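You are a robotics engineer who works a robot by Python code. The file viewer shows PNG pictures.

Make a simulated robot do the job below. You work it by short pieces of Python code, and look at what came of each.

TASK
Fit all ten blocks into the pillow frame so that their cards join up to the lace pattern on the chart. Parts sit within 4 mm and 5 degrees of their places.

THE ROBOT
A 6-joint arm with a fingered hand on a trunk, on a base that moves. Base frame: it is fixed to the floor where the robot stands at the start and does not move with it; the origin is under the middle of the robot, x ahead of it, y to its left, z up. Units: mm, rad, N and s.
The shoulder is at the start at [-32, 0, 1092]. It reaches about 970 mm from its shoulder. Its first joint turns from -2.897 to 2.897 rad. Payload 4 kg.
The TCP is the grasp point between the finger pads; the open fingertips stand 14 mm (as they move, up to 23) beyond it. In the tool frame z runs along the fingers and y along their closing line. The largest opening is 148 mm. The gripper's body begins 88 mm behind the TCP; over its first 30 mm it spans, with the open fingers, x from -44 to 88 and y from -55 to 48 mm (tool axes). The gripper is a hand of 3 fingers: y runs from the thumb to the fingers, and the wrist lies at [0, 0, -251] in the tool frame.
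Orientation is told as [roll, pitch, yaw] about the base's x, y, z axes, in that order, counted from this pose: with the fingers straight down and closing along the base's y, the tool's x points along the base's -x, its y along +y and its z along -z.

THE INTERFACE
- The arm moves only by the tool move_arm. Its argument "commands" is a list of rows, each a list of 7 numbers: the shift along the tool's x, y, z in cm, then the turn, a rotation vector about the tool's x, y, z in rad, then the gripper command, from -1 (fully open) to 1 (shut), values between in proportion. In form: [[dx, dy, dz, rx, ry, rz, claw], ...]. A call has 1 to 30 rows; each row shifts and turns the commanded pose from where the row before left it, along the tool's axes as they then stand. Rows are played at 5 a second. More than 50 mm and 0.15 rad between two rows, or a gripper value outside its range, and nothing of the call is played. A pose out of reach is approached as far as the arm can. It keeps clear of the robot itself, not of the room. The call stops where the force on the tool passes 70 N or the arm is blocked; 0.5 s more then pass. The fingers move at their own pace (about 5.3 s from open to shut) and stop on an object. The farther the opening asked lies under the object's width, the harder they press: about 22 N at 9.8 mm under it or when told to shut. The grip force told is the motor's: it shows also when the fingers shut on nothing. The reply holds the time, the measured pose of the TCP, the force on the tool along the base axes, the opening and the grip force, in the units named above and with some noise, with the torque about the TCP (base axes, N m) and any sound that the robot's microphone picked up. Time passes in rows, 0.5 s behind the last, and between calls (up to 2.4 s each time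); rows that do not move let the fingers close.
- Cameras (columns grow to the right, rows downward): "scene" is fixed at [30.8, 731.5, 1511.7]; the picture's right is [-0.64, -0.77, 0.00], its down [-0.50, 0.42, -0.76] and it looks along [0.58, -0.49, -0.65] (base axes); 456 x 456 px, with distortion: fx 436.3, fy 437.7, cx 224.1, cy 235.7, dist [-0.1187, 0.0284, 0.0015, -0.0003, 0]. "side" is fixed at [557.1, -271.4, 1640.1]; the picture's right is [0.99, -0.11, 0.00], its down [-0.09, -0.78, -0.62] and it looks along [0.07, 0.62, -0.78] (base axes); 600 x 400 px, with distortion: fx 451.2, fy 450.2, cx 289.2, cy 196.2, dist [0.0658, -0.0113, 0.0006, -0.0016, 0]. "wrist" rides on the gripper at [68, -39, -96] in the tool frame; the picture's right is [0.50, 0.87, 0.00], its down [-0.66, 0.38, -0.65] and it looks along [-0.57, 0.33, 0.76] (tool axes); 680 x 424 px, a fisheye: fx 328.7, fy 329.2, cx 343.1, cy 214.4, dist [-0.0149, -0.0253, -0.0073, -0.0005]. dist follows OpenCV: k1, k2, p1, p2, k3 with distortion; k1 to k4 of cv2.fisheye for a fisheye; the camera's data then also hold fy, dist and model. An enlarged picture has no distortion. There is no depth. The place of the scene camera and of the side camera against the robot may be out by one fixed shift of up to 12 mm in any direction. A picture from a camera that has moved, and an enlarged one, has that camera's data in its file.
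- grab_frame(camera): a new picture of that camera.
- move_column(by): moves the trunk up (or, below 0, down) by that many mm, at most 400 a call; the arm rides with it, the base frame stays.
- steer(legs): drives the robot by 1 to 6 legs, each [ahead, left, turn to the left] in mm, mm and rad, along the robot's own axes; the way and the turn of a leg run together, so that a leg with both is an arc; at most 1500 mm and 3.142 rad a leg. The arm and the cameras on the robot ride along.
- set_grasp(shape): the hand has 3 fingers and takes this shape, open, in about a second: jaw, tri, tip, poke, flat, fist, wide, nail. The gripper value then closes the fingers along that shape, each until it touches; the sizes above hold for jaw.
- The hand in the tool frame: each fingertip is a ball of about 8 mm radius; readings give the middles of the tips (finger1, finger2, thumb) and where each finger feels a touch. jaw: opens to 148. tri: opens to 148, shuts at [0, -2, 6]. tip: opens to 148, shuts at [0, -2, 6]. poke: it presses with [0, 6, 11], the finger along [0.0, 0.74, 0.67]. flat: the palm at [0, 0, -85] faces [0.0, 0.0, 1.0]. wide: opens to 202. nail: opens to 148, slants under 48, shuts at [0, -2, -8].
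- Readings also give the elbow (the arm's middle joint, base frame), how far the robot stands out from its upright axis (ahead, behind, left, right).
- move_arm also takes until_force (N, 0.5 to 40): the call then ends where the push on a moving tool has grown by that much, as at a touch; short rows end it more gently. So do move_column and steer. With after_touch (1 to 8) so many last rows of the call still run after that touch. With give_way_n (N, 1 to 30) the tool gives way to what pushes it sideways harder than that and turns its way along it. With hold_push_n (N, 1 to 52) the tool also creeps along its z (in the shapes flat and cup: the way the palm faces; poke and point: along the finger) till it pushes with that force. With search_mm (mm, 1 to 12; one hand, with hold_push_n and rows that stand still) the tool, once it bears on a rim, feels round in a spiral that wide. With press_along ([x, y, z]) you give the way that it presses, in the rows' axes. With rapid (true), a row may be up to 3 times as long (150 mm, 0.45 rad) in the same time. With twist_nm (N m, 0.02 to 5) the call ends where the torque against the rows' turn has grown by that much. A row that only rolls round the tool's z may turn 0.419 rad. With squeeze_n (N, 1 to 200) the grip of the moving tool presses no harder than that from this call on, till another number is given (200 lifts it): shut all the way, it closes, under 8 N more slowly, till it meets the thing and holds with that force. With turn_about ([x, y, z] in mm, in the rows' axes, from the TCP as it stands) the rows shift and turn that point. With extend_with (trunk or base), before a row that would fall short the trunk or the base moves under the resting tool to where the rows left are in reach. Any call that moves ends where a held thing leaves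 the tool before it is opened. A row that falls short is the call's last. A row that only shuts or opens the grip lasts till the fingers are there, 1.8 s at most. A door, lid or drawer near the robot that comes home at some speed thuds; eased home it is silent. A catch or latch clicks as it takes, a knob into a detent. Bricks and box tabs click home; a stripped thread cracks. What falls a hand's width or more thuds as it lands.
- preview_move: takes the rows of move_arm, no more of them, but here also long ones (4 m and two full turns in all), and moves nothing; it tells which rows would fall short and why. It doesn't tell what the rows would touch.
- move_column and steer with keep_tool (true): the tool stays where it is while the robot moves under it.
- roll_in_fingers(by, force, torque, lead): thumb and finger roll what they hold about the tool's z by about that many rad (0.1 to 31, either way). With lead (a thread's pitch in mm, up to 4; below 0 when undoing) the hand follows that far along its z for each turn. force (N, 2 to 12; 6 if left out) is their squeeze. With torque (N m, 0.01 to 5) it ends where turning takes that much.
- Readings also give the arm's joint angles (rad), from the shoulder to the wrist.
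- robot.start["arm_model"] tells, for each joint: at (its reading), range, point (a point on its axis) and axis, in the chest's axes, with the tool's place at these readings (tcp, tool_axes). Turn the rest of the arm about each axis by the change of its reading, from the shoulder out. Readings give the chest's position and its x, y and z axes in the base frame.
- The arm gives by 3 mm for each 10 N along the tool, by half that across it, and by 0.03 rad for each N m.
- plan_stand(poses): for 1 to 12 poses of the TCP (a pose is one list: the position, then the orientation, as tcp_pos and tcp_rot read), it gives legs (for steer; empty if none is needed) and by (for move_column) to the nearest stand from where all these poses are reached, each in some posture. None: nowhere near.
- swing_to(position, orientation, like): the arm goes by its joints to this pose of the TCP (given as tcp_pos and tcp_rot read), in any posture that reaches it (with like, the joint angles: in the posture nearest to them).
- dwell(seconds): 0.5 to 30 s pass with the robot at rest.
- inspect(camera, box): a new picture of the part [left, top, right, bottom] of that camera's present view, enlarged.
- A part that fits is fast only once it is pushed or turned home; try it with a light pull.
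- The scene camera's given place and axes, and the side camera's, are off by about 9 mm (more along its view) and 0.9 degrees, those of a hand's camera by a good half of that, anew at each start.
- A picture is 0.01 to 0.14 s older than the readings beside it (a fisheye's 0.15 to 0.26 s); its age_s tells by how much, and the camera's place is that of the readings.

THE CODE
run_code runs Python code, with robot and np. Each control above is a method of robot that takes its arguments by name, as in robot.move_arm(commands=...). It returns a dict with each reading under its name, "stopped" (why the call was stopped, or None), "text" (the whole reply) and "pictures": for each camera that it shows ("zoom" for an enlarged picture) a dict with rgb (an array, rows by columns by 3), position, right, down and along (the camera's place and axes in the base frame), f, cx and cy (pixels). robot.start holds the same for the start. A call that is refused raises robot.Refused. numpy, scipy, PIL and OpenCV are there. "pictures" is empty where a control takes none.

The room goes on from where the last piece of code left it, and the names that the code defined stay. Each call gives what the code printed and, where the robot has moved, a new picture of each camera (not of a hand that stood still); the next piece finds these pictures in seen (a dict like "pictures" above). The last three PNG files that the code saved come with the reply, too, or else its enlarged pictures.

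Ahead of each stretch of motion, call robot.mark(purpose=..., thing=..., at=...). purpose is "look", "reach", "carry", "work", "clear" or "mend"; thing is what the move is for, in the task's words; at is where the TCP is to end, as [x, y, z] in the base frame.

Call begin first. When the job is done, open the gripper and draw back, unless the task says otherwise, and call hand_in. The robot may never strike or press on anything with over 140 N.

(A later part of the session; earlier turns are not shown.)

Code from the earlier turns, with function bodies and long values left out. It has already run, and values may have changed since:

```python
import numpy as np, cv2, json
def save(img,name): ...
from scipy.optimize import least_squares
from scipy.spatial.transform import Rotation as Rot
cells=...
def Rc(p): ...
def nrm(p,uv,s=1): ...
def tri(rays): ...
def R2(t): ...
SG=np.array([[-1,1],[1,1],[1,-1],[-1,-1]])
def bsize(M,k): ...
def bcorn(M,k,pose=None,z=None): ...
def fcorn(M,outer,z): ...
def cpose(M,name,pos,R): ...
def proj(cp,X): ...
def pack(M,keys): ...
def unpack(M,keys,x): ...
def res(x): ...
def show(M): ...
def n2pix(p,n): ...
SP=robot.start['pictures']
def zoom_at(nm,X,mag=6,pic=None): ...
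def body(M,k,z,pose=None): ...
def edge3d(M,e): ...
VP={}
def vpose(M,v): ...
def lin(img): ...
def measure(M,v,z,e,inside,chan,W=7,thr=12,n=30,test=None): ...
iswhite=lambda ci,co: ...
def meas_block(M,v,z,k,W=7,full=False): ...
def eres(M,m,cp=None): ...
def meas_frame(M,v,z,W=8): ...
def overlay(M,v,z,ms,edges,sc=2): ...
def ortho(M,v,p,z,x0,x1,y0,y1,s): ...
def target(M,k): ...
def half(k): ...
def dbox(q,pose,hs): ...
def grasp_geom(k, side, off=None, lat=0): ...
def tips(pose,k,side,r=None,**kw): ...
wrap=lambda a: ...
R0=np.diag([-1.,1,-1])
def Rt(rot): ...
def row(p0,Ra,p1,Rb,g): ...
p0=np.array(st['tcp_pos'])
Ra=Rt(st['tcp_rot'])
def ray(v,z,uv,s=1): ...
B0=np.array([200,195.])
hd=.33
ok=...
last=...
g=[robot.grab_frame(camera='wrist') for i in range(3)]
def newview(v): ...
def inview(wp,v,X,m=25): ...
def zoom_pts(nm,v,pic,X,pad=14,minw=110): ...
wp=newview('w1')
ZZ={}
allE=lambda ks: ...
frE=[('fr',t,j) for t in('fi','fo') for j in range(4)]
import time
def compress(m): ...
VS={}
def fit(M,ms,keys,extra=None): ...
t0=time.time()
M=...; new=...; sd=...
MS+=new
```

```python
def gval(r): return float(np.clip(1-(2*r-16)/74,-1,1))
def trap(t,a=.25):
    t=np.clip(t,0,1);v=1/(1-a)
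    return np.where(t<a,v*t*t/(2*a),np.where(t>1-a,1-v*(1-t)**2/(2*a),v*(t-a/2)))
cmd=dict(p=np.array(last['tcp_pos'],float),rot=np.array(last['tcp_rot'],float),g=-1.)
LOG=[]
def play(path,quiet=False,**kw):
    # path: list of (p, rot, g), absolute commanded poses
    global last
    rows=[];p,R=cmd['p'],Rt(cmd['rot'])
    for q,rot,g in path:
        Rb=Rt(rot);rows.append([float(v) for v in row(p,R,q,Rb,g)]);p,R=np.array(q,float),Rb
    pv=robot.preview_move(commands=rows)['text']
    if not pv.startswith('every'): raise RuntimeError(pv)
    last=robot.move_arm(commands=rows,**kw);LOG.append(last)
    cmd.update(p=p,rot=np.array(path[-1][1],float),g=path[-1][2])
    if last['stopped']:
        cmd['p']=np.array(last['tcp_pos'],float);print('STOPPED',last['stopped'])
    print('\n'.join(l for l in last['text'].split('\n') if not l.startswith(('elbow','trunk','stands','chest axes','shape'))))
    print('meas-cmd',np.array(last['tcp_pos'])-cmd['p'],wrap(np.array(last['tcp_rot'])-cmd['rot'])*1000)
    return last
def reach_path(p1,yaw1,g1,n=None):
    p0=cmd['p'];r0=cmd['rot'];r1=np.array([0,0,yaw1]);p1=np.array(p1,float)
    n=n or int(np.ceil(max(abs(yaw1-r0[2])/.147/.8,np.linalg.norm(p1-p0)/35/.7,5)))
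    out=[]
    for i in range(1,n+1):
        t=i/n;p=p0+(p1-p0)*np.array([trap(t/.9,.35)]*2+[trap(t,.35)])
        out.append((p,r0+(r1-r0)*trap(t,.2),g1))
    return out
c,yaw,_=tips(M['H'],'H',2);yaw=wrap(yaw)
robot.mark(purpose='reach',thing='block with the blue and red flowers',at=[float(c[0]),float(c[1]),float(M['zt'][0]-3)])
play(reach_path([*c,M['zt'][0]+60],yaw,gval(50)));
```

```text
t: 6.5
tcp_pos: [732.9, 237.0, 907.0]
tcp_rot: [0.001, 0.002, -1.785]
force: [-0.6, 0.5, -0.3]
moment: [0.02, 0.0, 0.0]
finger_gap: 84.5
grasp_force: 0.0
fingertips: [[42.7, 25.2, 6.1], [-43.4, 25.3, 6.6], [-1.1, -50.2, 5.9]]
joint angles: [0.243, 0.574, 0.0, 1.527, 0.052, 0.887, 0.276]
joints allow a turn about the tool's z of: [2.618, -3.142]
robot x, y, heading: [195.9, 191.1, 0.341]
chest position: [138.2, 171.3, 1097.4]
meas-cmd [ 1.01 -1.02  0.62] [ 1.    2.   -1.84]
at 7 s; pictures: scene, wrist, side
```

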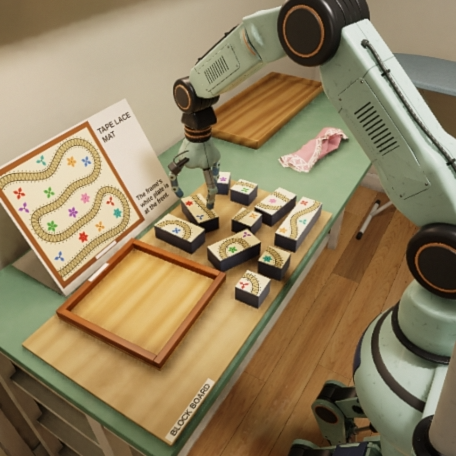

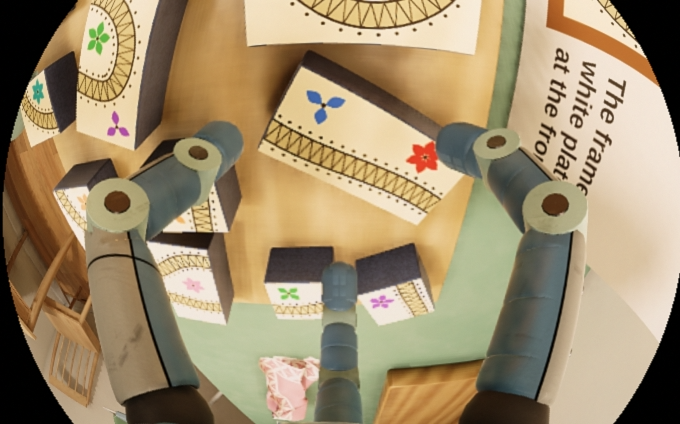

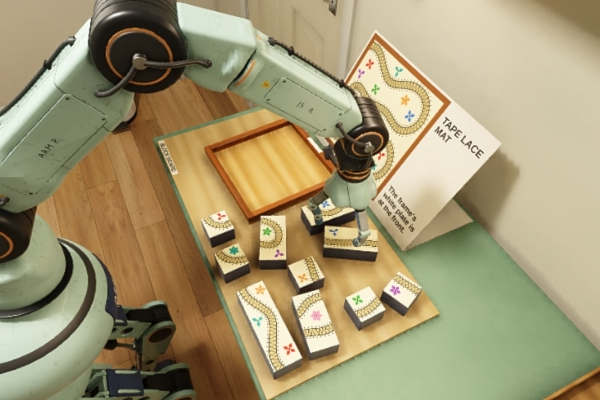

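```python
wp=newview('w2');ZZ={}
for k in 'HDF': ZZ[k]=zoom_pts('wrist','w2',wp,bcorn(M,k),pad=25)
ZZ['C']=robot.inspect(camera='wrist',box=[95,60,185,160])['pictures']['zoom']
ZZ['B']=robot.inspect(camera='wrist',box=[235,0,490,70])['pictures']['zoom']
ZZ['E']=robot.inspect(camera='wrist',box=[150,230,245,330])['pictures']['zoom']
print({k:z['f'] for k,z in ZZ.items()})
save(overlay(M,'w2',ZZ['H'],[],allE('BHDFI'),1),'a.png')
for W in(26,8,4):
    new=[]
    for k in (ZZ if W<10 else 'HDF'): new+=meas_block(M,'w2',ZZ[k],k,W,full=W<5)
    keys=[k for k in M if k!='zp'];M,sd=fit(M,MS+new,keys)
print([(m['e'],len(m['n']),round(float(eres(M,m).mean()),1)) for m in new])
show(M);print({k:sd[k] for k in('H','fr','dim','zt','wrist')})
save(overlay(M,'w2',ZZ['H'],[],allE('BHDFI'),1),'b.png')
h1=robot.inspect(camera='scene',box=[155,150,240,235])['pictures']['zoom']
save(cv2.resize(h1['rgb'],None,fx=2,fy=2,interpolation=cv2.INTER_CUBIC),'c.png')
```

```text
{'H': 690.9, 'D': 1652.6, 'F': 1556.3, 'C': 1156.6, 'B': 676.5, 'E': 1674.4}
[(('H', 'bot', 0), 7, -0.3), (('D', 'card', 0), 27, 0.2), (('D', 'card', 2), 24, 0.1), (('D', 'card', 3), 21, 0.3), (('D', 'bot', 0), 30, -1.6), (('D', 'vert', 0), 16, -0.4), (('F', 'card', 0), 30, 0.1), (('F', 'card', 1), 20, 0.5), (('F', 'card', 2), 30, 0.6), (('F', 'card', 3), 20, -0.1), (('F', 'bot', 1), 30, -0.7), (('C', 'vert', 0), 16, 0.1), (('B', 'card', 0), 20, -0.0), (('E', 'card', 0), 30, -0.6), (('E', 'card', 1), 6, 0.3), (('E', 'card', 2), 30, -0.1), (('E', 'card', 3), 20, 0.2), (('E', 'bot', 3), 25, -0.7)]
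A [560.49  66.55   1.92] 110.04
B [718.94 316.87  -1.28] -73.12
C [587.91 255.55   3.04] 174.14
D [747.75  84.24   0.37] 21.06
E [647.65  63.6   -2.96] -169.75
F [826.52 106.24   2.31] 132.24
G [471.96 303.05  -2.78] -159.52
H [750.68 232.6   -0.21] -12.22
I [645.8  165.33   1.89] 108.31
J [498.98 213.17  -1.19] -68.14
fr [608.38 486.63   1.96] 112.43
zt [848.07] 
dim [56.75  2.46 39.95  1.75] 
fd [227.78  14.82 832.56 816.04] 
scene [ -3.03   7.93  -5.68  -2.49 -12.17  -0.44] 
side [-2.71  5.86 -6.8  10.95  8.85 -1.07] 
wrist [ 2.21 -1.62 -3.87  1.07  1.58 -3.79] 
v_w1 [-0.05 -0.04 -0.04 -1.18  0.16  0.47] 
zp [858.] 
v_wrist [ 0.99  0.32  0.39  2.03 -1.89  1.59] 
v_w2 [ 0.02  0.   -0.01  0.7   0.36 -0.97] 
{'H': array([0.4 , 0.44, 0.  ]), 'fr': array([0.8 , 0.69, 0.  ]), 'dim': array([0.13, 0.05, 0.1 , 0.05]), 'zt': array([3.12]), 'wrist': array([0.42, 2.01, 2.33, 0.82, 1.97, 2.2 ])}
at 7 s; pictures: a.png, b.png, c.png
```

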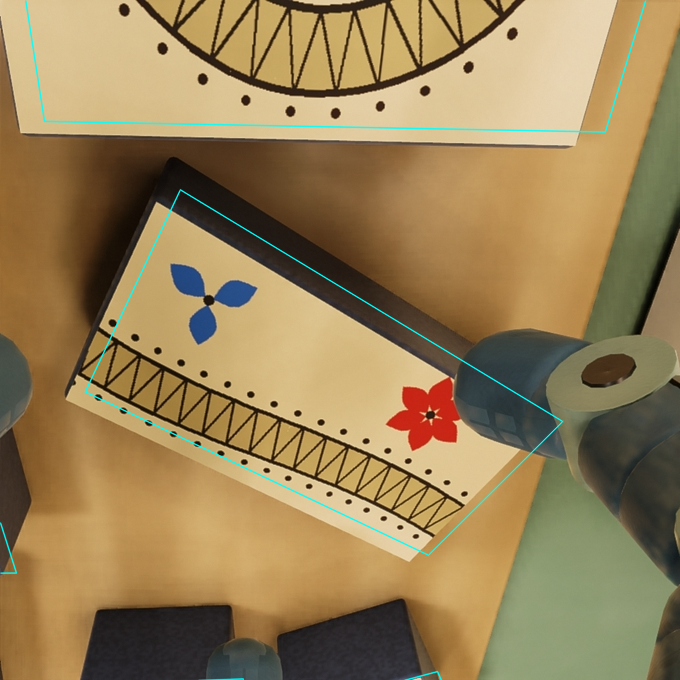

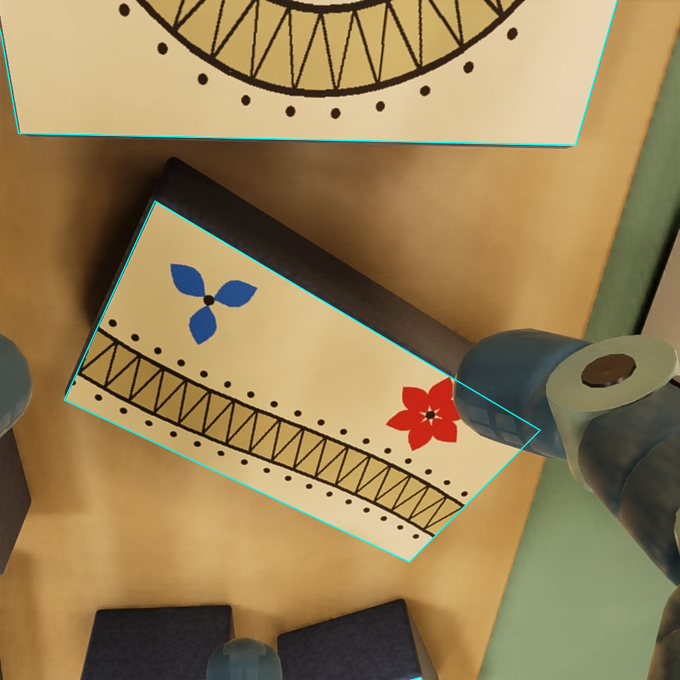

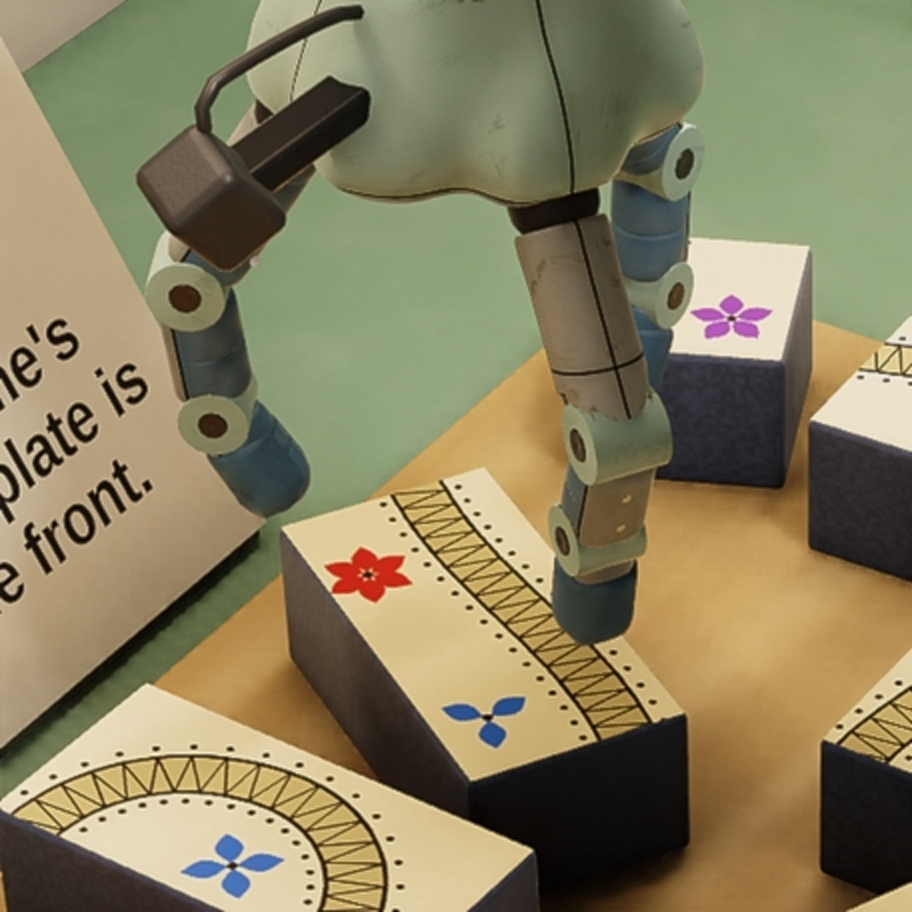

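```python
iswhite=lambda ci,co: ci[0]>120 and ci[2]>co[2]+12 and ci[2]>.5*ci[0]
new=[]
for k in ZZ: new+=meas_block(M,'w2',ZZ[k],k,4)
keys=[k for k in M if k!='zp'];M,sd=fit(M,MS+new,keys);MS+=new
print([(m['e'],len(m['n']),round(float(eres(M,m).mean()),1)) for m in new]);print(M['wrist'],M['zt'],M['dim'],M['H'])
def tipsw(r=None):
    r=r or last
    return np.array(r['tcp_pos'])+np.array(r['fingertips'])@Rt(r['tcp_rot']).T
def ballring(cp,c,rad,n=72):
    d=c-cp[0];L=np.linalg.norm(d);d=d/L;u=np.cross(d,[0,0,1.]);u/=np.linalg.norm(u);w=np.cross(d,u)
    a=np.linspace(0,2*np.pi,n,endpoint=False);rr=rad*np.sqrt(1-rad**2/L**2)
    return c-d*rad**2/L+rr*(np.outer(np.cos(a),u)+np.outer(np.sin(a),w))
T=tipsw();rowsim=[]
for nm,v,pic in(('wrist','w2',wp),('scene','scene',SP['scene']),('side','side',SP['side'])):
    ims=[]
    for c in T:
        cp=vpose(M,v);z=zoom_pts(nm,v,pic,ballring(cp,c,8),minw=(100 if nm=='wrist' else 36),pad=5)
        im=z['rgb'].copy()
        for p in n2pix(z,proj(cp,ballring(cp,c,8))): cv2.circle(im,tuple(np.round(p*16).astype(int).tolist()),20,(255,0,0),-1,cv2.LINE_AA,4)
        h,w=im.shape[:2];im=im[:,(w-h)//2:(w+h)//2];ims.append(cv2.resize(im,(450,450),interpolation=cv2.INTER_AREA))
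    rowsim.append(np.hstack(ims))
save(np.vstack(rowsim),'a.png')
```

```text
[(('H', 'card', 0), 24, 0.1), (('H', 'card', 1), 19, 0.1), (('H', 'card', 2), 29, 0.1), (('H', 'card', 3), 21, 0.0), (('D', 'card', 0), 27, 0.1), (('D', 'card', 2), 24, 0.4), (('D', 'card', 3), 21, 0.0), (('F', 'card', 0), 30, 0.1), (('F', 'card', 1), 25, 0.4), (('F', 'card', 2), 30, 0.3), (('F', 'card', 3), 21, 0.1), (('C', 'card', 0), 29, 0.3), (('C', 'card', 3), 17, 0.1), (('B', 'card', 0), 19, 0.1), (('B', 'card', 1), 30, 0.1), (('B', 'card', 2), 17, 0.2), (('E', 'card', 0), 30, -0.1), (('E', 'card', 1), 9, 0.6), (('E', 'card', 2), 30, 0.3), (('E', 'card', 3), 26, 0.1)]
[ 2.01 -1.51 -3.75  2.03  2.35 -4.01] [847.49] [56.79  2.47 39.88  1.75] [750.91 232.5   -0.21]
at 7 s; pictures: a.png
```

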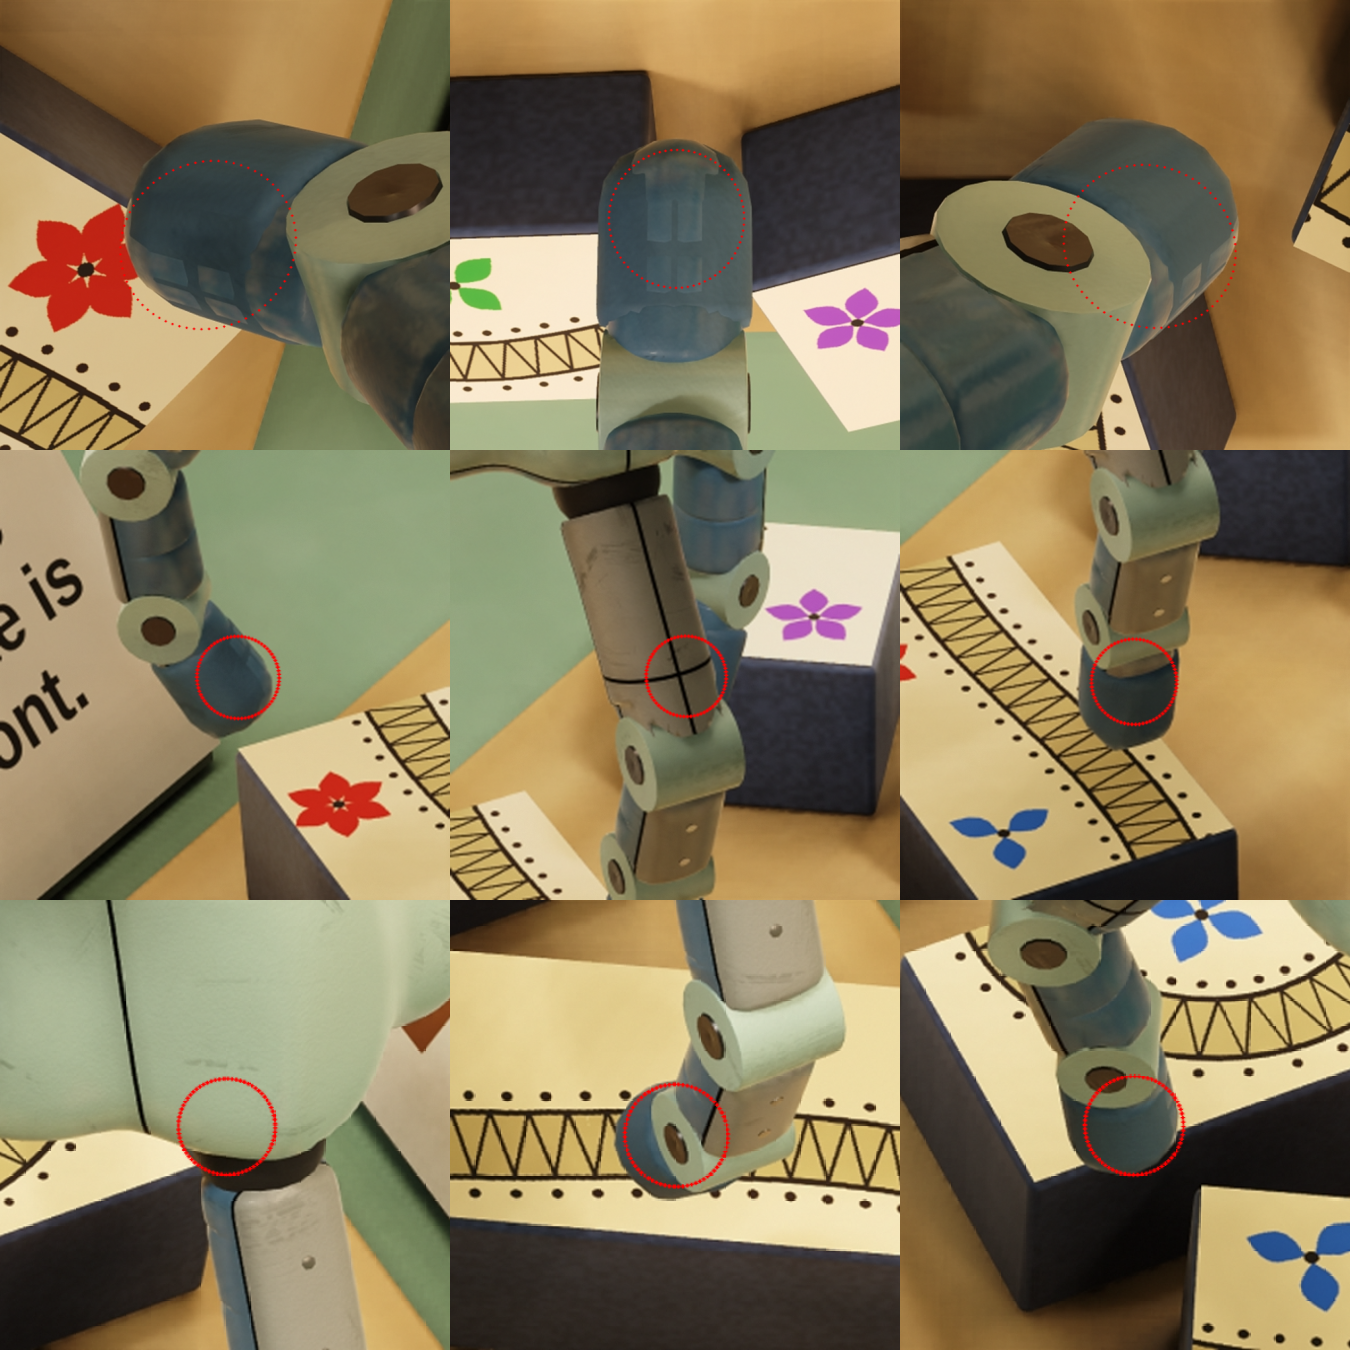

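```python
ZT=852.2
extra=lambda N:np.array([(N['zt'][0]-ZT)/.2])
keys=[k for k in M if k!='zp'];M,sd=fit(M,MS,keys,extra);M['zp']=np.array([M['fd'][3]+40.3]);show(M)
for r_,v in((robot.start,'wrist'),(last,'w2')):
    R=Rt(r_['tcp_rot']);print(R.T@(VP[v][1]-r_['tcp_pos']),Rot.from_matrix(R.T@VP[v][2]).as_rotvec()*1000)
def line_path(p1,rot1,g1,n,a=.35):
    p0=cmd['p'];r0=cmd['rot']
    return [(p0+(np.array(p1)-p0)*np.array([trap(i/n/.6,a)]*2+[trap(i/n,a)]),r0+(np.array(rot1)-r0)*trap(i/n/.6,a),g1) for i in range(1,n+1)]
def rebase():
    cmd['p']=np.array(last['tcp_pos'],float)
rebase()
c,yaw,_=tips(M['H'],'H',2);yaw=wrap(yaw)
p=line_path([*c,ZT-4],[0,0,yaw],cmd['g'],5)
play(p+[(p[-1][0],p[-1][1],1.)]*2,squeeze_n=10);
```

```text
A [560.62  66.37   1.92] 110.05
B [719.06 316.81  -1.28] -73.1
C [587.98 255.49   3.04] 174.12
D [747.98  84.08   0.37] 21.02
E [647.81  63.4   -2.96] -169.66
F [826.78 106.13   2.31] 132.23
G [472.   302.94  -2.78] -159.5
H [750.83 232.5   -0.21] -12.22
I [645.94 165.21   1.89] 108.31
J [499.06 213.04  -1.19] -68.12
fr [608.39 486.58   1.96] 112.44
zt [852.18] 
dim [56.76  2.47 39.85  1.74] 
fd [227.8   14.87 836.68 820.22] 
scene [ -2.79   4.98  -8.4   -2.21 -12.39  -0.55] 
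side [ -2.31   3.2  -10.5   10.83   8.54  -1.19] 
wrist [ 1.95  1.45 -7.14  2.05  2.39 -4.05] 
v_w1 [-0.05 -0.08  0.03 -1.48 -0.28  0.78] 
zp [860.52] 
v_wrist [ 1.02  0.02  0.38  1.08 -2.63  1.71] 
v_w2 [ 0.02  0.09 -0.11  1.27  1.01 -1.32] 
[ 68.34 -39.04 -97.05] [-643.97 -371.69 1000.89]
[ 67.7  -40.07 -95.3 ] [-643.74 -372.54 1001.79]
t: 9.3
tcp_pos: [727.8, 235.6, 847.7]
tcp_rot: [0.001, 0.002, -1.785]
force: [0.8, 0.3, 0.4]
mean force: [-0.18, -0.24, -0.45]
moment: [-0.02, -0.03, 0.03]
finger_gap: 60.8
grasp_force: 9.9
fingertips: [[33.5, 18.5, 6.4], [-32.8, 18.8, 5.5], [-0.2, -37.4, 6.1]]
touch: [[27.8, 19.1, 5.8], [-28.5, 18.9, 5.6], [-0.2, -31.2, 5.6]]
joint angles: [0.239, 0.66, 0.0, 1.564, 0.058, 0.764, 0.269]
joints allow a turn about the tool's z of: [2.618, -3.142]
robot x, y, heading: [195.9, 191.1, 0.341]
chest position: [138.2, 171.3, 1097.4]
meas-cmd [-0.69 -1.74 -0.5 ] [ 1.    2.   -0.91]
at 9 s; pictures: scene, wrist, side
```

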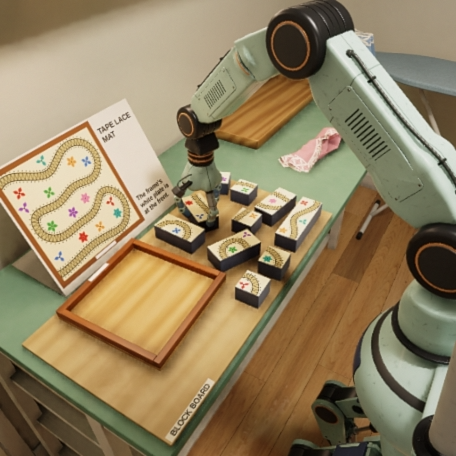

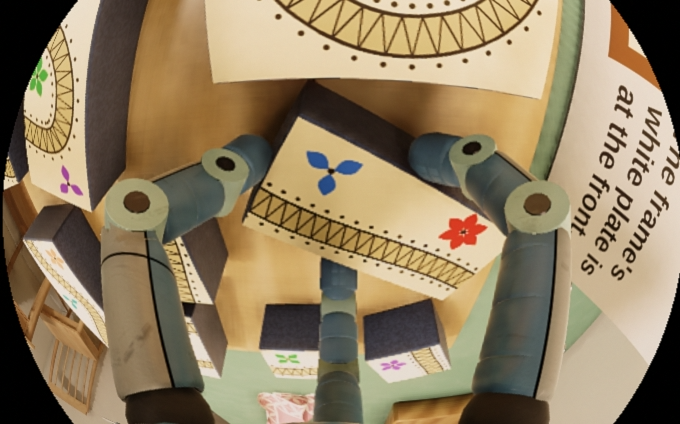

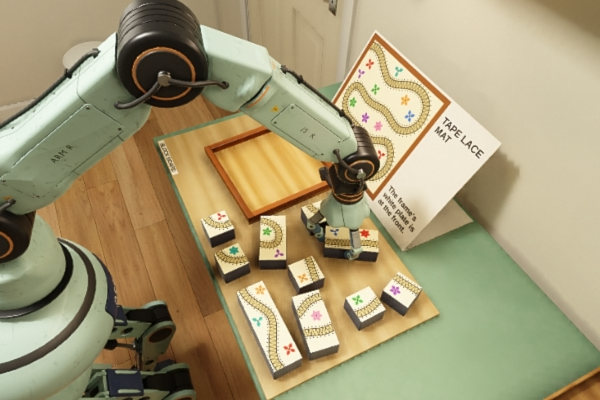

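```python
MP=np.array([68.,-39.3,-96.2]);MR=Rot.from_rotvec(np.array([-643.9,-372.1,1001.3])/1000).as_matrix()
for v in('w1','w2'): VS['v_'+v]=np.array([.6,.6,.6,1.5,1.5,1.5])
def toolpose(v):
    cp=vpose(M,v);mp,mr=cpose(M,'wrist',MP,MR);R=cp[1]@mr.T
    return cp[0]-R@mp,R
def rot_of(R): return Rot.from_matrix(R@R0).as_euler('xyz')
def p6R(p): return Rot.from_rotvec([p[4],p[5],0]).as_matrix()@Rot.from_euler('z',p[2]).as_matrix()
def R2p6(t,R):
    n=R[:,2];ax=np.cross([0,0,1.],n);Rz=Rot.from_rotvec(ax).as_matrix().T@R
    return np.array([t[0],t[1],np.arctan2(Rz[1,0],Rz[0,0]),t[2],ax[0],ax[1]])
state={k:k for k in cells}   # name of each block's present static pose, None while held
held=None;nv=[2]
def dense(k): 
    return np.concatenate([np.linspace(*edge3d(M,(k,'card',j)),8) for j in range(4)])
def vis_pts(wp,v,X,lim=.62):
    cp=vpose(M,v);Y=(X-cp[0])@cp[1];ok=Y[:,2]>lim*np.linalg.norm(Y,axis=1)
    if not ok.any(): return X[ok]
    X=X[ok];uv=n2pix(wp,proj(cp,X));return X[(uv[:,1]>4)&(uv[:,1]<420)]
def look(free=(),frame=False,Ws=(12,5,3),add=True,pic=True):
    global M,MS
    nv[0]+=1;v='w%d'%nv[0];wp=newview(v);VS['v_'+v]=np.array([.6,.6,.6,1.5,1.5,1.5])
    ks=[s for s in state.values() if s];free=list(free)
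    if held:
        hk=held['k']+'h'+v;tp,tR=toolpose(v);M[hk]=R2p6(tp+tR@held['t'],tR@held['R']);ks.append(hk);free.append(hk)
    ZZ={}
    for k in ks:
        X=vis_pts(wp,v,dense(k))
        if len(X)>=8: ZZ[k]=zoom_pts('wrist',v,wp,X,pad=14)
    FZ={}
    if frame:
        for j in range(4):
            X=vis_pts(wp,v,np.linspace(*edge3d(M,('fr','fi',j)),20),.7)
            if len(X)>=5: FZ[j]=zoom_pts('wrist',v,wp,X,pad=25)
    for W in Ws:
        new=[]
        for k,z in ZZ.items(): new+=meas_block(M,v,z,k,int(max(3,W*z['f']/1000*(2 if k in free and W>6 else 1))))
        if W<=6:
            for j,z in FZ.items(): new+=[m for m in meas_frame(M,v,z,int(max(3,W*z['f']/1000))) if m['e'][2]==j and len(m['n'])>9]
        M,sd=fit(M,new,['v_'+v]+free)
    bad=[m for m in new if np.abs(eres(M,m)).mean()>1.2];new=[m for m in new if np.abs(eres(M,m)).mean()<=1.2]
    M,sd=fit(M,new,['v_'+v]+free)
    tp,tR=toolpose(v)
    print(v,'edges',{k:sum(m['e'][0]==k for m in new) for k in list(ZZ)+['fr']},'bad',[m['e'] for m in bad],'rms %.2f'%np.std(np.concatenate([eres(M,m) for m in new])))
    print(' tool seen',tp,rot_of(tR)*1000,'seen-cmd',tp-cmd['p'],wrap(rot_of(tR)-cmd['rot'])*1000,'sd',sd['v_'+v] if sd else None)
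    if held:
        p=M[hk];held.update(t=tR.T@(p[[0,1,3]]-tp),R=tR.T@p6R(p),key=hk)
        print(' held',p[[0,1,3]],'deg',np.degrees(p[[2,4,5]]),'in tool',held['t'],'sd',sd[hk][[0,1,3]] if sd else None)
    for k in free:
        if len(M[k])==3: print(' ',k,M[k][:2],np.degrees(M[k][2]))
    if add: MS+=[m for m in new if len(M[m['e'][0]])==3]
    if pic:
        z=robot.inspect(camera='wrist',box=[170,30,520,380])['pictures']['zoom'];cp=vpose(M,v)
        es=[e for e in allE(ZZ)+frE if (((np.array(edge3d(M,e))-cp[0])@cp[1])[:,2]>10).all()]
        save(overlay(M,v,z,[],es,1.5),'a.png')
    return v,tp,tR
def take(k):
    global held
    tp=np.array(last['tcp_pos']);tR=Rt(last['tcp_rot']);p=M[state[k]]
    held=dict(k=k,t=tR.T@(np.r_[p[:2],ZT]-tp),R=tR.T@Rot.from_euler('z',p[2]).as_matrix());state[k]=None
take('H');v,tp,tR=look()
```

```text
w3 edges {'A': 3, 'B': 4, 'C': 4, 'D': 3, 'E': 2, 'F': 4, 'I': 2, 'Hhw3': 4, 'fr': 0} bad [] rms 0.24
 tool seen [727.7  236.14 847.26] [    0.13     2.68 -1785.62] seen-cmd [-0.78 -1.2  -0.94] [ 0.13  2.68 -1.53] sd [0.04 0.05 0.02 0.19 0.18 0.14]
 held [752.18 231.86 852.56] deg [-12.48   0.25   0.29] in tool [ 1.05 24.83 -5.29] sd [0.07 0.2  0.3 ]
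at 9 s; pictures: a.png
```

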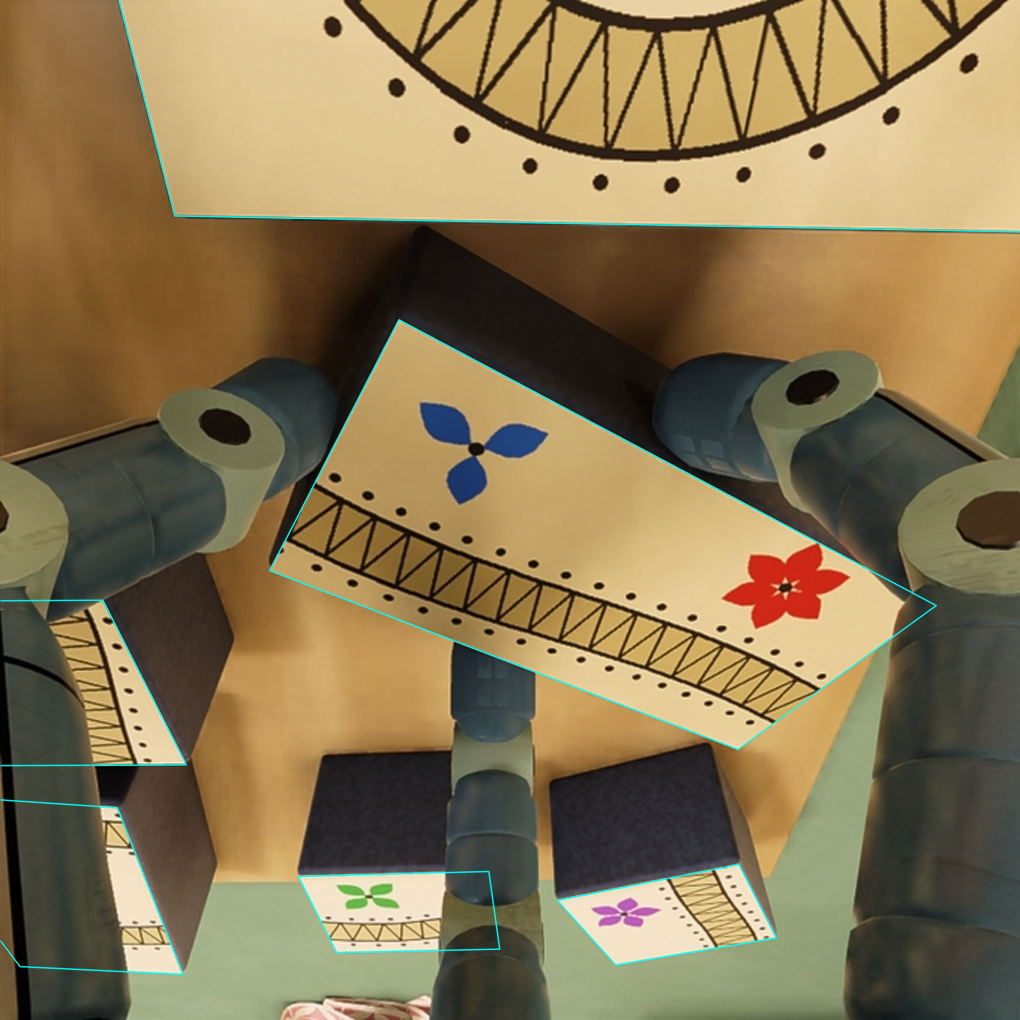

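```python
def refit():
    global M
    used={m['e'][0] for m in MS}|{'v_'+m['v'] for m in MS}
    keys=[k for k in M if k in used or k in('zt','dim','fd','scene','side','wrist') or (k=='zp' and any(u.endswith('p') for u in used))]
    M,sd=fit(M,MS,keys,extra);print('refit',M['wrist'],M['dim'],M['fd'],M['zp'],M['fr'][:2],np.degrees(M['fr'][2]))
refit()
def tool_for(pose,ztop,ref_yaw):
    R=Rot.from_euler('z',pose[2]).as_matrix()@held['R'].T;rot=rot_of(R);rot[2]=ref_yaw+wrap(rot[2]-ref_yaw)
    return np.r_[pose[:2],ztop]-R@held['t'],rot
def arc_path(p1,r1,g1,zc,lead=2.6,nup=4,ndown=4,gdelay=0,vmax=36):
    p0=cmd['p'];r0=cmd['rot'];p1=np.array(p1,float);r1=np.array(r1,float)
    m=max(abs(r1[2]-r0[2])/.148/.85,np.linalg.norm((p1-p0)[:2])/vmax/.7,4);n=int(np.ceil(m+lead));m=n-lead
    out=[]
    for i in range(1,n+1):
        t=(i-lead)/m
        z=p0[2]+(zc-p0[2])*trap(i/nup,.4)+(p1[2]-zc)*trap((i-(n-ndown))/ndown,.45)
        out.append((np.r_[(p0+(p1-p0)*trap(t,.3))[:2],z],r0+(r1-r0)*trap(t,.15),g1 if i>gdelay else cmd['g']))
    return out
names={'A':'long block with the red, teal and orange flowers','B':'block with the blue flower in the bend','C':'block with the purple and green flowers','D':'small block with the green flower','E':'block with the pink flower','F':'small block with the purple flower','G':'small block with the red flower','H':'block with the blue and red flowers','I':'small block with the orange flower','J':'small block with the teal flower'}
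def mark(purpose,k,at): robot.mark(purpose=purpose,thing=names[k],at=[float(x) for x in at])
tg=target(M,'H');p1,r1_=tool_for(tg,884,np.radians(22));print(p1,r1_*1000)
mark('carry','H',p1-[0,0,23.5])
pa=arc_path(p1,r1_,1.,cmd['p'][2]+56,ndown=5);print(len(pa))
play(pa);v,tp,tR=look(frame=True);print('target',tg[:2],np.degrees(tg[2]))
```

```text
refit [ 1.89  1.5  -6.94  2.59  1.76 -3.8 ] [56.77  2.51 39.84  1.77] [227.76  14.86 836.66 820.19] [860.52] [608.62 486.55] 112.45967161742212
[719.51 444.14 878.56] [  5.96  -0.5  394.96]
20
t: 13.7
tcp_pos: [719.0, 443.8, 878.3]
tcp_rot: [0.003, -0.003, 0.396]
force: [0.7, -0.8, 0.0]
moment: [0.01, 0.03, 0.02]
finger_gap: 60.7
grasp_force: 10.2
fingertips: [[33.5, 18.5, 6.4], [-32.8, 18.8, 5.5], [-0.2, -37.4, 6.1]]
touch: [[27.6, 18.9, 6.2], [-27.8, 18.5, 6.0], [0.0, -30.3, 6.4]]
joint angles: [-0.112, 0.716, 0.0, 1.33, -0.017, 0.934, -1.511]
joints allow a turn about the tool's z of: [4.538, -1.396]
robot x, y, heading: [195.8, 191.1, 0.341]
chest position: [138.2, 171.3, 1097.4]
meas-cmd [-0.51 -0.34 -0.26] [-2.96 -2.5   1.04]
w4 edges {'B': 2, 'Hhw4': 3, 'fr': 1} bad [] rms 0.59
 tool seen [720.63 446.62 879.26] [  5.84  -5.15 394.3 ] seen-cmd [1.12 2.48 0.7 ] [-0.12 -4.65 -0.66] sd [0.34 0.22 0.22 1.35 1.29 1.19]
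 held [710.19 469.06 884.85] deg [112.45   0.1   -0.09] in tool [ 0.99 24.76 -5.45] sd [0.34 1.07 0.62]
target [709.   466.62] 112.45967161742212
at 14 s; pictures: scene, wrist, side, a.png
```

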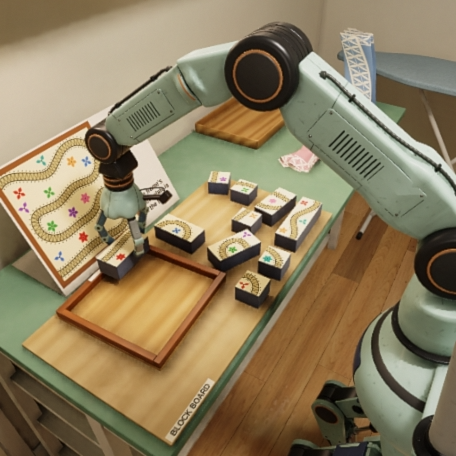

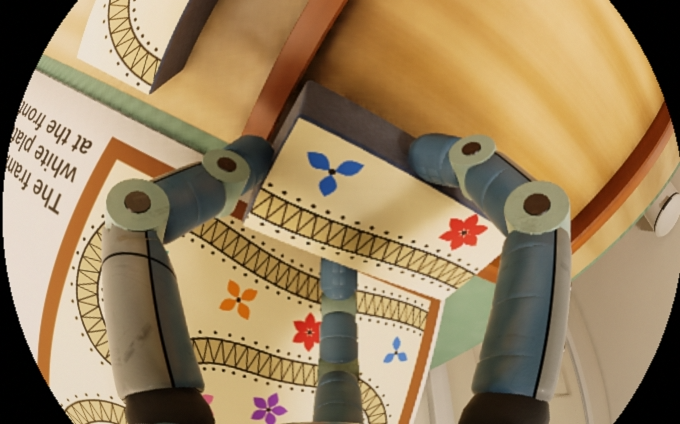

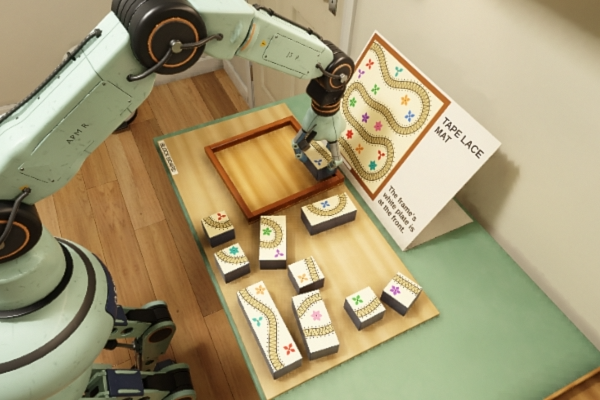

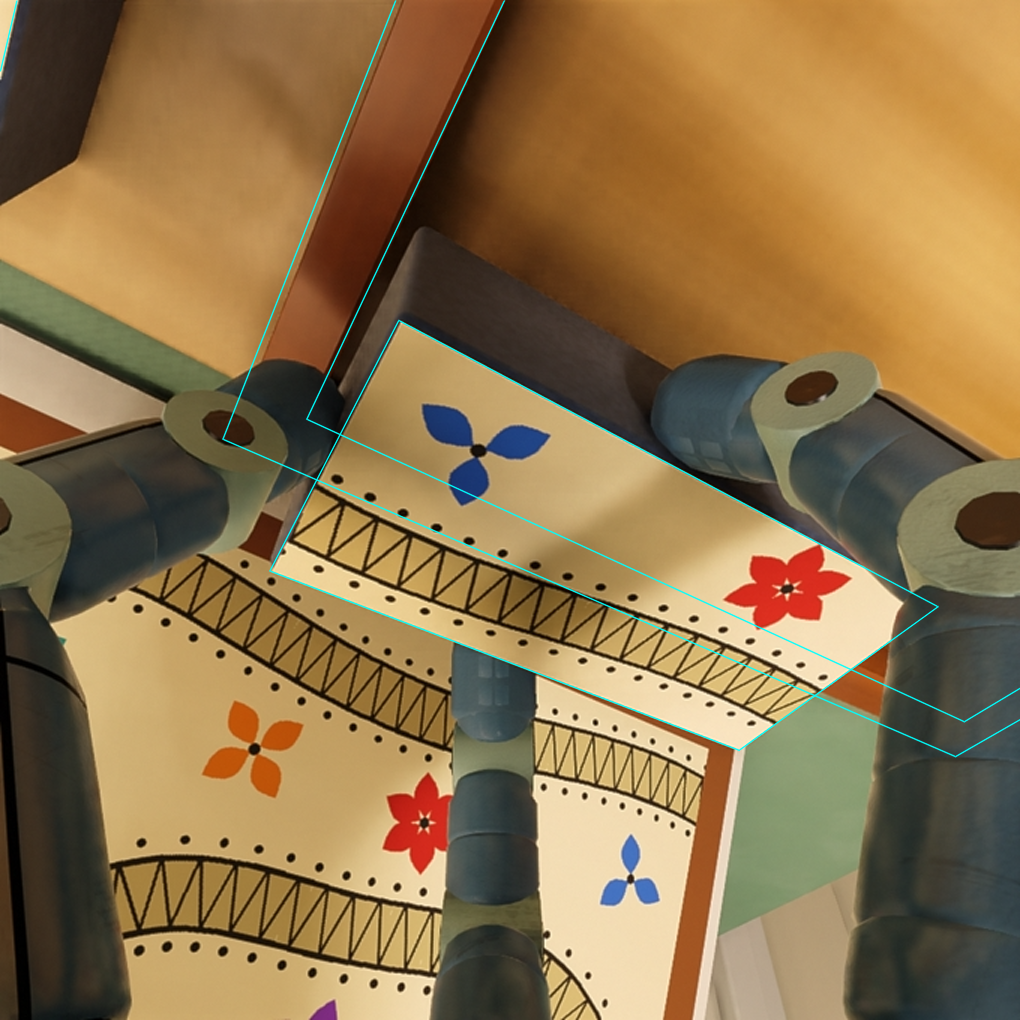

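```python
MS=[m for m in MS if m['v']!='w4']
hk=held['key'];M['v_w4']=np.zeros(6);tp,tR=toolpose('w4');print(tp,rot_of(tR)*1000);M[hk]=R2p6(tp+tR@held['t'],tR@held['R']);print(M[hk])
FZ={nm:zoom_pts(nm,nm,SP[nm],dense(hk),pad=12,minw=76) for nm in('scene','side')}
wp=robot.grab_frame(camera='wrist')['pictures']['wrist']
zh=zoom_pts('wrist','w4',wp,dense(hk));zb=robot.inspect(camera='wrist',box=[95,10,215,110])['pictures']['zoom'];zl=robot.inspect(camera='wrist',box=[220,0,370,150])['pictures']['zoom'];zr=robot.inspect(camera='wrist',box=[555,120,665,230])['pictures']['zoom']
for W in(8,4):
    new=meas_block(M,'w4',zh,hk,W);mf={nm:meas_block(M,nm,FZ[nm],hk,W) for nm in FZ};mb=meas_block(M,'w4',zb,'B',W*2,full=True)
    new+=mf['scene']+mf['side']
    M,sd=fit(M,new,['v_w4',hk])
print([(m['v'],m['e'][2],len(m['n']),round(float(eres(M,m).mean()),1)) for m in new+mb]);print(M[hk][[0,1,3]],np.degrees(M[hk][[2,4,5]]),sd[hk],M['v_w4'])
def stack(ims,h=600): return np.hstack([cv2.resize(i,(int(i.shape[1]*h/i.shape[0]),h),interpolation=cv2.INTER_AREA) for i in ims])
save(stack([overlay(M,nm,FZ[nm],mf[nm],allE([hk])+frE) for nm in FZ],700),'a.png')
def front(v,es): 
    cp=vpose(M,v);return [e for e in es if (((np.array(edge3d(M,e))-cp[0])@cp[1])[:,2]>5).all()]
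save(stack([overlay(M,'w4',z,m,front('w4',allE('B')+frE+[('fr','ff',j) for j in range(4)]),1) for z,m in((zb,mb),(zl,[]),(zr,[]))],600),'b.png')
```

```text
[719.85 446.06 877.85] [  4.4   -4.12 396.53]
[709.35 468.48   1.96 883.41   0.    -0.  ]
[('w4', 0, 22, -0.1), ('w4', 1, 17, -0.0), ('w4', 2, 29, -0.0), ('scene', 0, 17, -0.1), ('scene', 1, 26, -0.0), ('scene', 2, 30, 0.0), ('side', 0, 15, 0.1), ('side', 2, 11, -0.2), ('side', 3, 6, -0.1), ('w4', 0, 30, -0.9), ('w4', 3, 13, -0.4), ('w4', 0, 15, 3.0)]
[710.74 469.46 883.4 ] [112.54   0.1   -0.38] [0.18 0.18 0.   0.17 0.   0.  ] [-0.77  0.99  0.48 -0.81 -0.64 -0.06]
at 14 s; pictures: a.png, b.png
```

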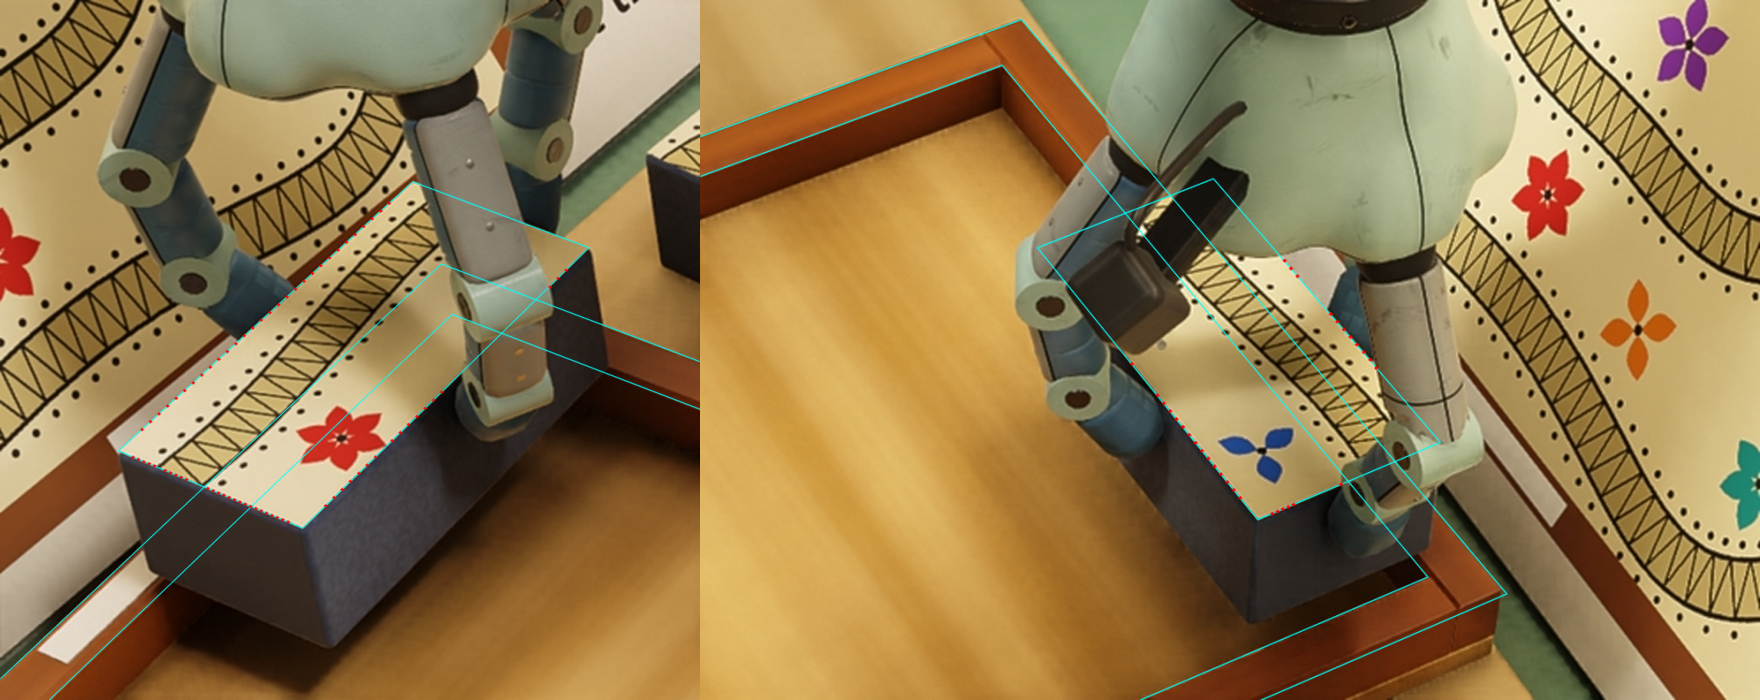

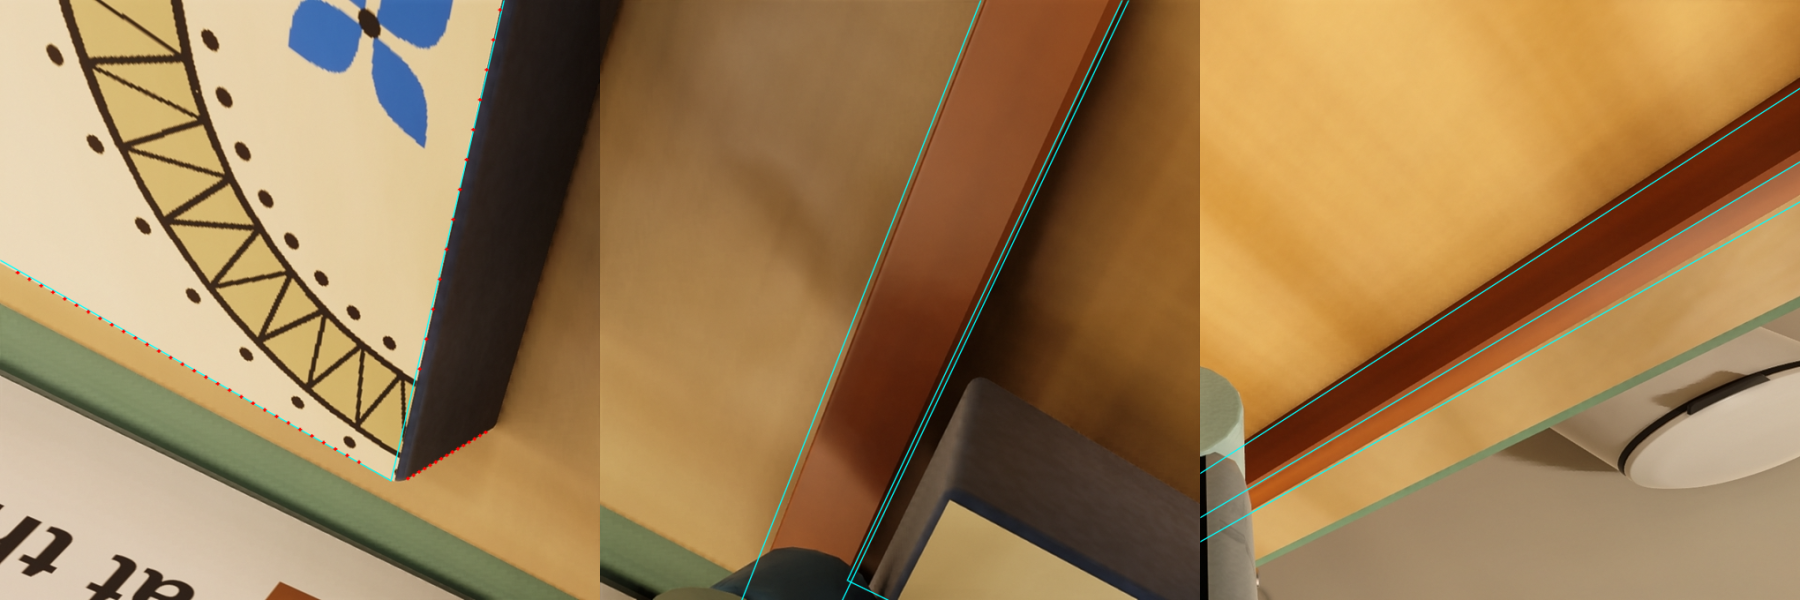

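```python
M['fd']=np.r_[M['fd'][:4],1.5];M['fd'][2]+=1
_e3=edge3d
def sq(M,s,z):
    p=M['fr'];return np.c_[p[:2]+(SG*s)@R2(p[2]).T,np.full(4,z)]
def edge3d(M,e):
    k,t,j=e;w,th,zt,zf,ch=M['fd']
    if t=='fl': C=sq(M,w/2,zt-ch)
    elif t=='fu': C=sq(M,w/2+ch,zt)
    else: return _e3(M,e)
    return C[j],C[(j+1)%4]
def sil(M,v,j):
    a,b=edge3d(M,('fr','fi',j));m=(a+b)/2;nn=m[:2]-M['fr'][:2];nn/=np.linalg.norm(nn);dv=vpose(M,v)[0]-m
    return 'fl' if dv[2]>nn@dv[:2] else 'fu',nn@dv[:2]/np.linalg.norm(dv)
for m in MS:
    if m['e'][1]=='fi': m['e']=('fr',sil(M,m['v'],m['e'][2])[0],m['e'][2])
isred=lambda c:c[1]<.56*c[0] and c[0]>50
def meas_frame(M,v,z,W=8):
    rgb=z['rgb'].astype(float);o=[];cen=np.r_[M['fr'][:2],M['fd'][2]];cp=vpose(M,v)
    for j in range(4):
        if not front(v,[('fr','fi',j)]) or ((cen-cp[0])@cp[1])[2]<10: continue
        t,vis=sil(M,v,j)
        if vis>.1: o.append(measure(M,v,z,('fr',t,j),cen,rgb[...,1],W,thr=8,n=60,test=lambda a,b:isred(b) and not isred(a) and a[2]<.62*a[0]))
        elif vis<-.15:
            o.append(measure(M,v,z,('fr','fo',j),cen,-rgb[...,1],W,thr=8,n=60,test=lambda a,b:a[1]<.62*a[0] and not isred(b) and b[0]<235))
            o.append(measure(M,v,z,('fr','ff',j),cen-[0,0,18],rgb[...,1],W+2,thr=8,n=60,test=lambda a,b:isred(b) and not isred(a) and a[2]<.55*a[0]))
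    return [x for x in o if x]
extra=lambda N:np.array([(N['zt'][0]-ZT)/.2,(N['fd'][4]-1.5)/.2])
MS+=new+[m for m in mb if m['e'][1]=='card']
ex=meas_frame(M,'w4',zr,14);print([(m['e'],len(m['n']),eres(M,m).mean()) for m in ex],zr['f'])
MS+=ex;refit()
print([(m['v'],m['e'][1:],len(m['n']),round(float(eres(M,m).mean()),1)) for m in MS if m['e'][0]=='fr' or m['v']=='w4'])
print(M[hk][[0,1,3]],np.degrees(M[hk][[2,4,5]]),M['v_w4'],M['v_w3'],M['v_w2'],target(M,'H'))
frE=[('fr',t,j) for t in('fl','fu','fo') for j in range(4)]
save(stack([overlay(M,'w4',z,m,front('w4',frE+[('fr','ff',j) for j in range(4)]),1) for z,m in((zl,[]),(zr,ex))],680),'b.png')
```

```text
[(('fr', 'fo', 1), 25, np.float64(7.214993316686646)), (('fr', 'ff', 1), 45, np.float64(7.273345194895393))] 620.5
refit [ 1.5   1.83 -6.98  3.1   2.78 -3.93] [56.74  2.5  39.82  1.76] [227.55  13.78 837.96 820.15   1.51] [860.52] [608.27 486.05] 112.49427005334249
[('scene', ('fl', 0), 50, 0.2), ('scene', ('fl', 1), 49, -0.1), ('scene', ('fo', 2), 21, -0.1), ('scene', ('ff', 2), 50, -0.2), ('scene', ('fo', 3), 41, -0.2), ('scene', ('ff', 3), 50, -0.2), ('side', ('fl', 0), 49, -0.1), ('side', ('fo', 1), 50, -0.0), ('side', ('ff', 1), 50, -0.1), ('side', ('fo', 2), 20, 0.0), ('side', ('ff', 2), 50, -0.1), ('side', ('fl', 3), 49, -0.2), ('wrist', ('fl', 0), 22, -0.2), ('wrist', ('fo', 2), 26, 0.1), ('wrist', ('ff', 2), 43, 0.0), ('wrist', ('fl', 3), 46, 0.3), ('w1', ('fl', 0), 44, 0.1), ('w1', ('fo', 1), 39, -0.0), ('w1', ('ff', 1), 45, -0.1), ('w1', ('fo', 2), 24, 0.1), ('w1', ('ff', 2), 50, 0.1), ('w1', ('fl', 3), 50, 0.0), ('w4', ('card', 0), 22, 0.0), ('w4', ('card', 1), 17, -0.3), ('w4', ('card', 2), 29, -0.3), ('w4', ('card', 0), 30, 0.6), ('w4', ('card', 3), 13, -1.0), ('w4', ('fo', 1), 25, -0.1), ('w4', ('ff', 1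), 45, 0.4)]
[710.02 469.5  883.66] [112.82   0.62  -0.36] [-0.16  0.9  -0.5   0.94  1.38  1.91] [-0.26 -0.05  0.26  0.76 -1.28  0.06] [ 0.32 -0.1  -0.07  0.47  1.46 -2.47] [708.61 466.19   1.96]
at 14 s; pictures: b.png
```

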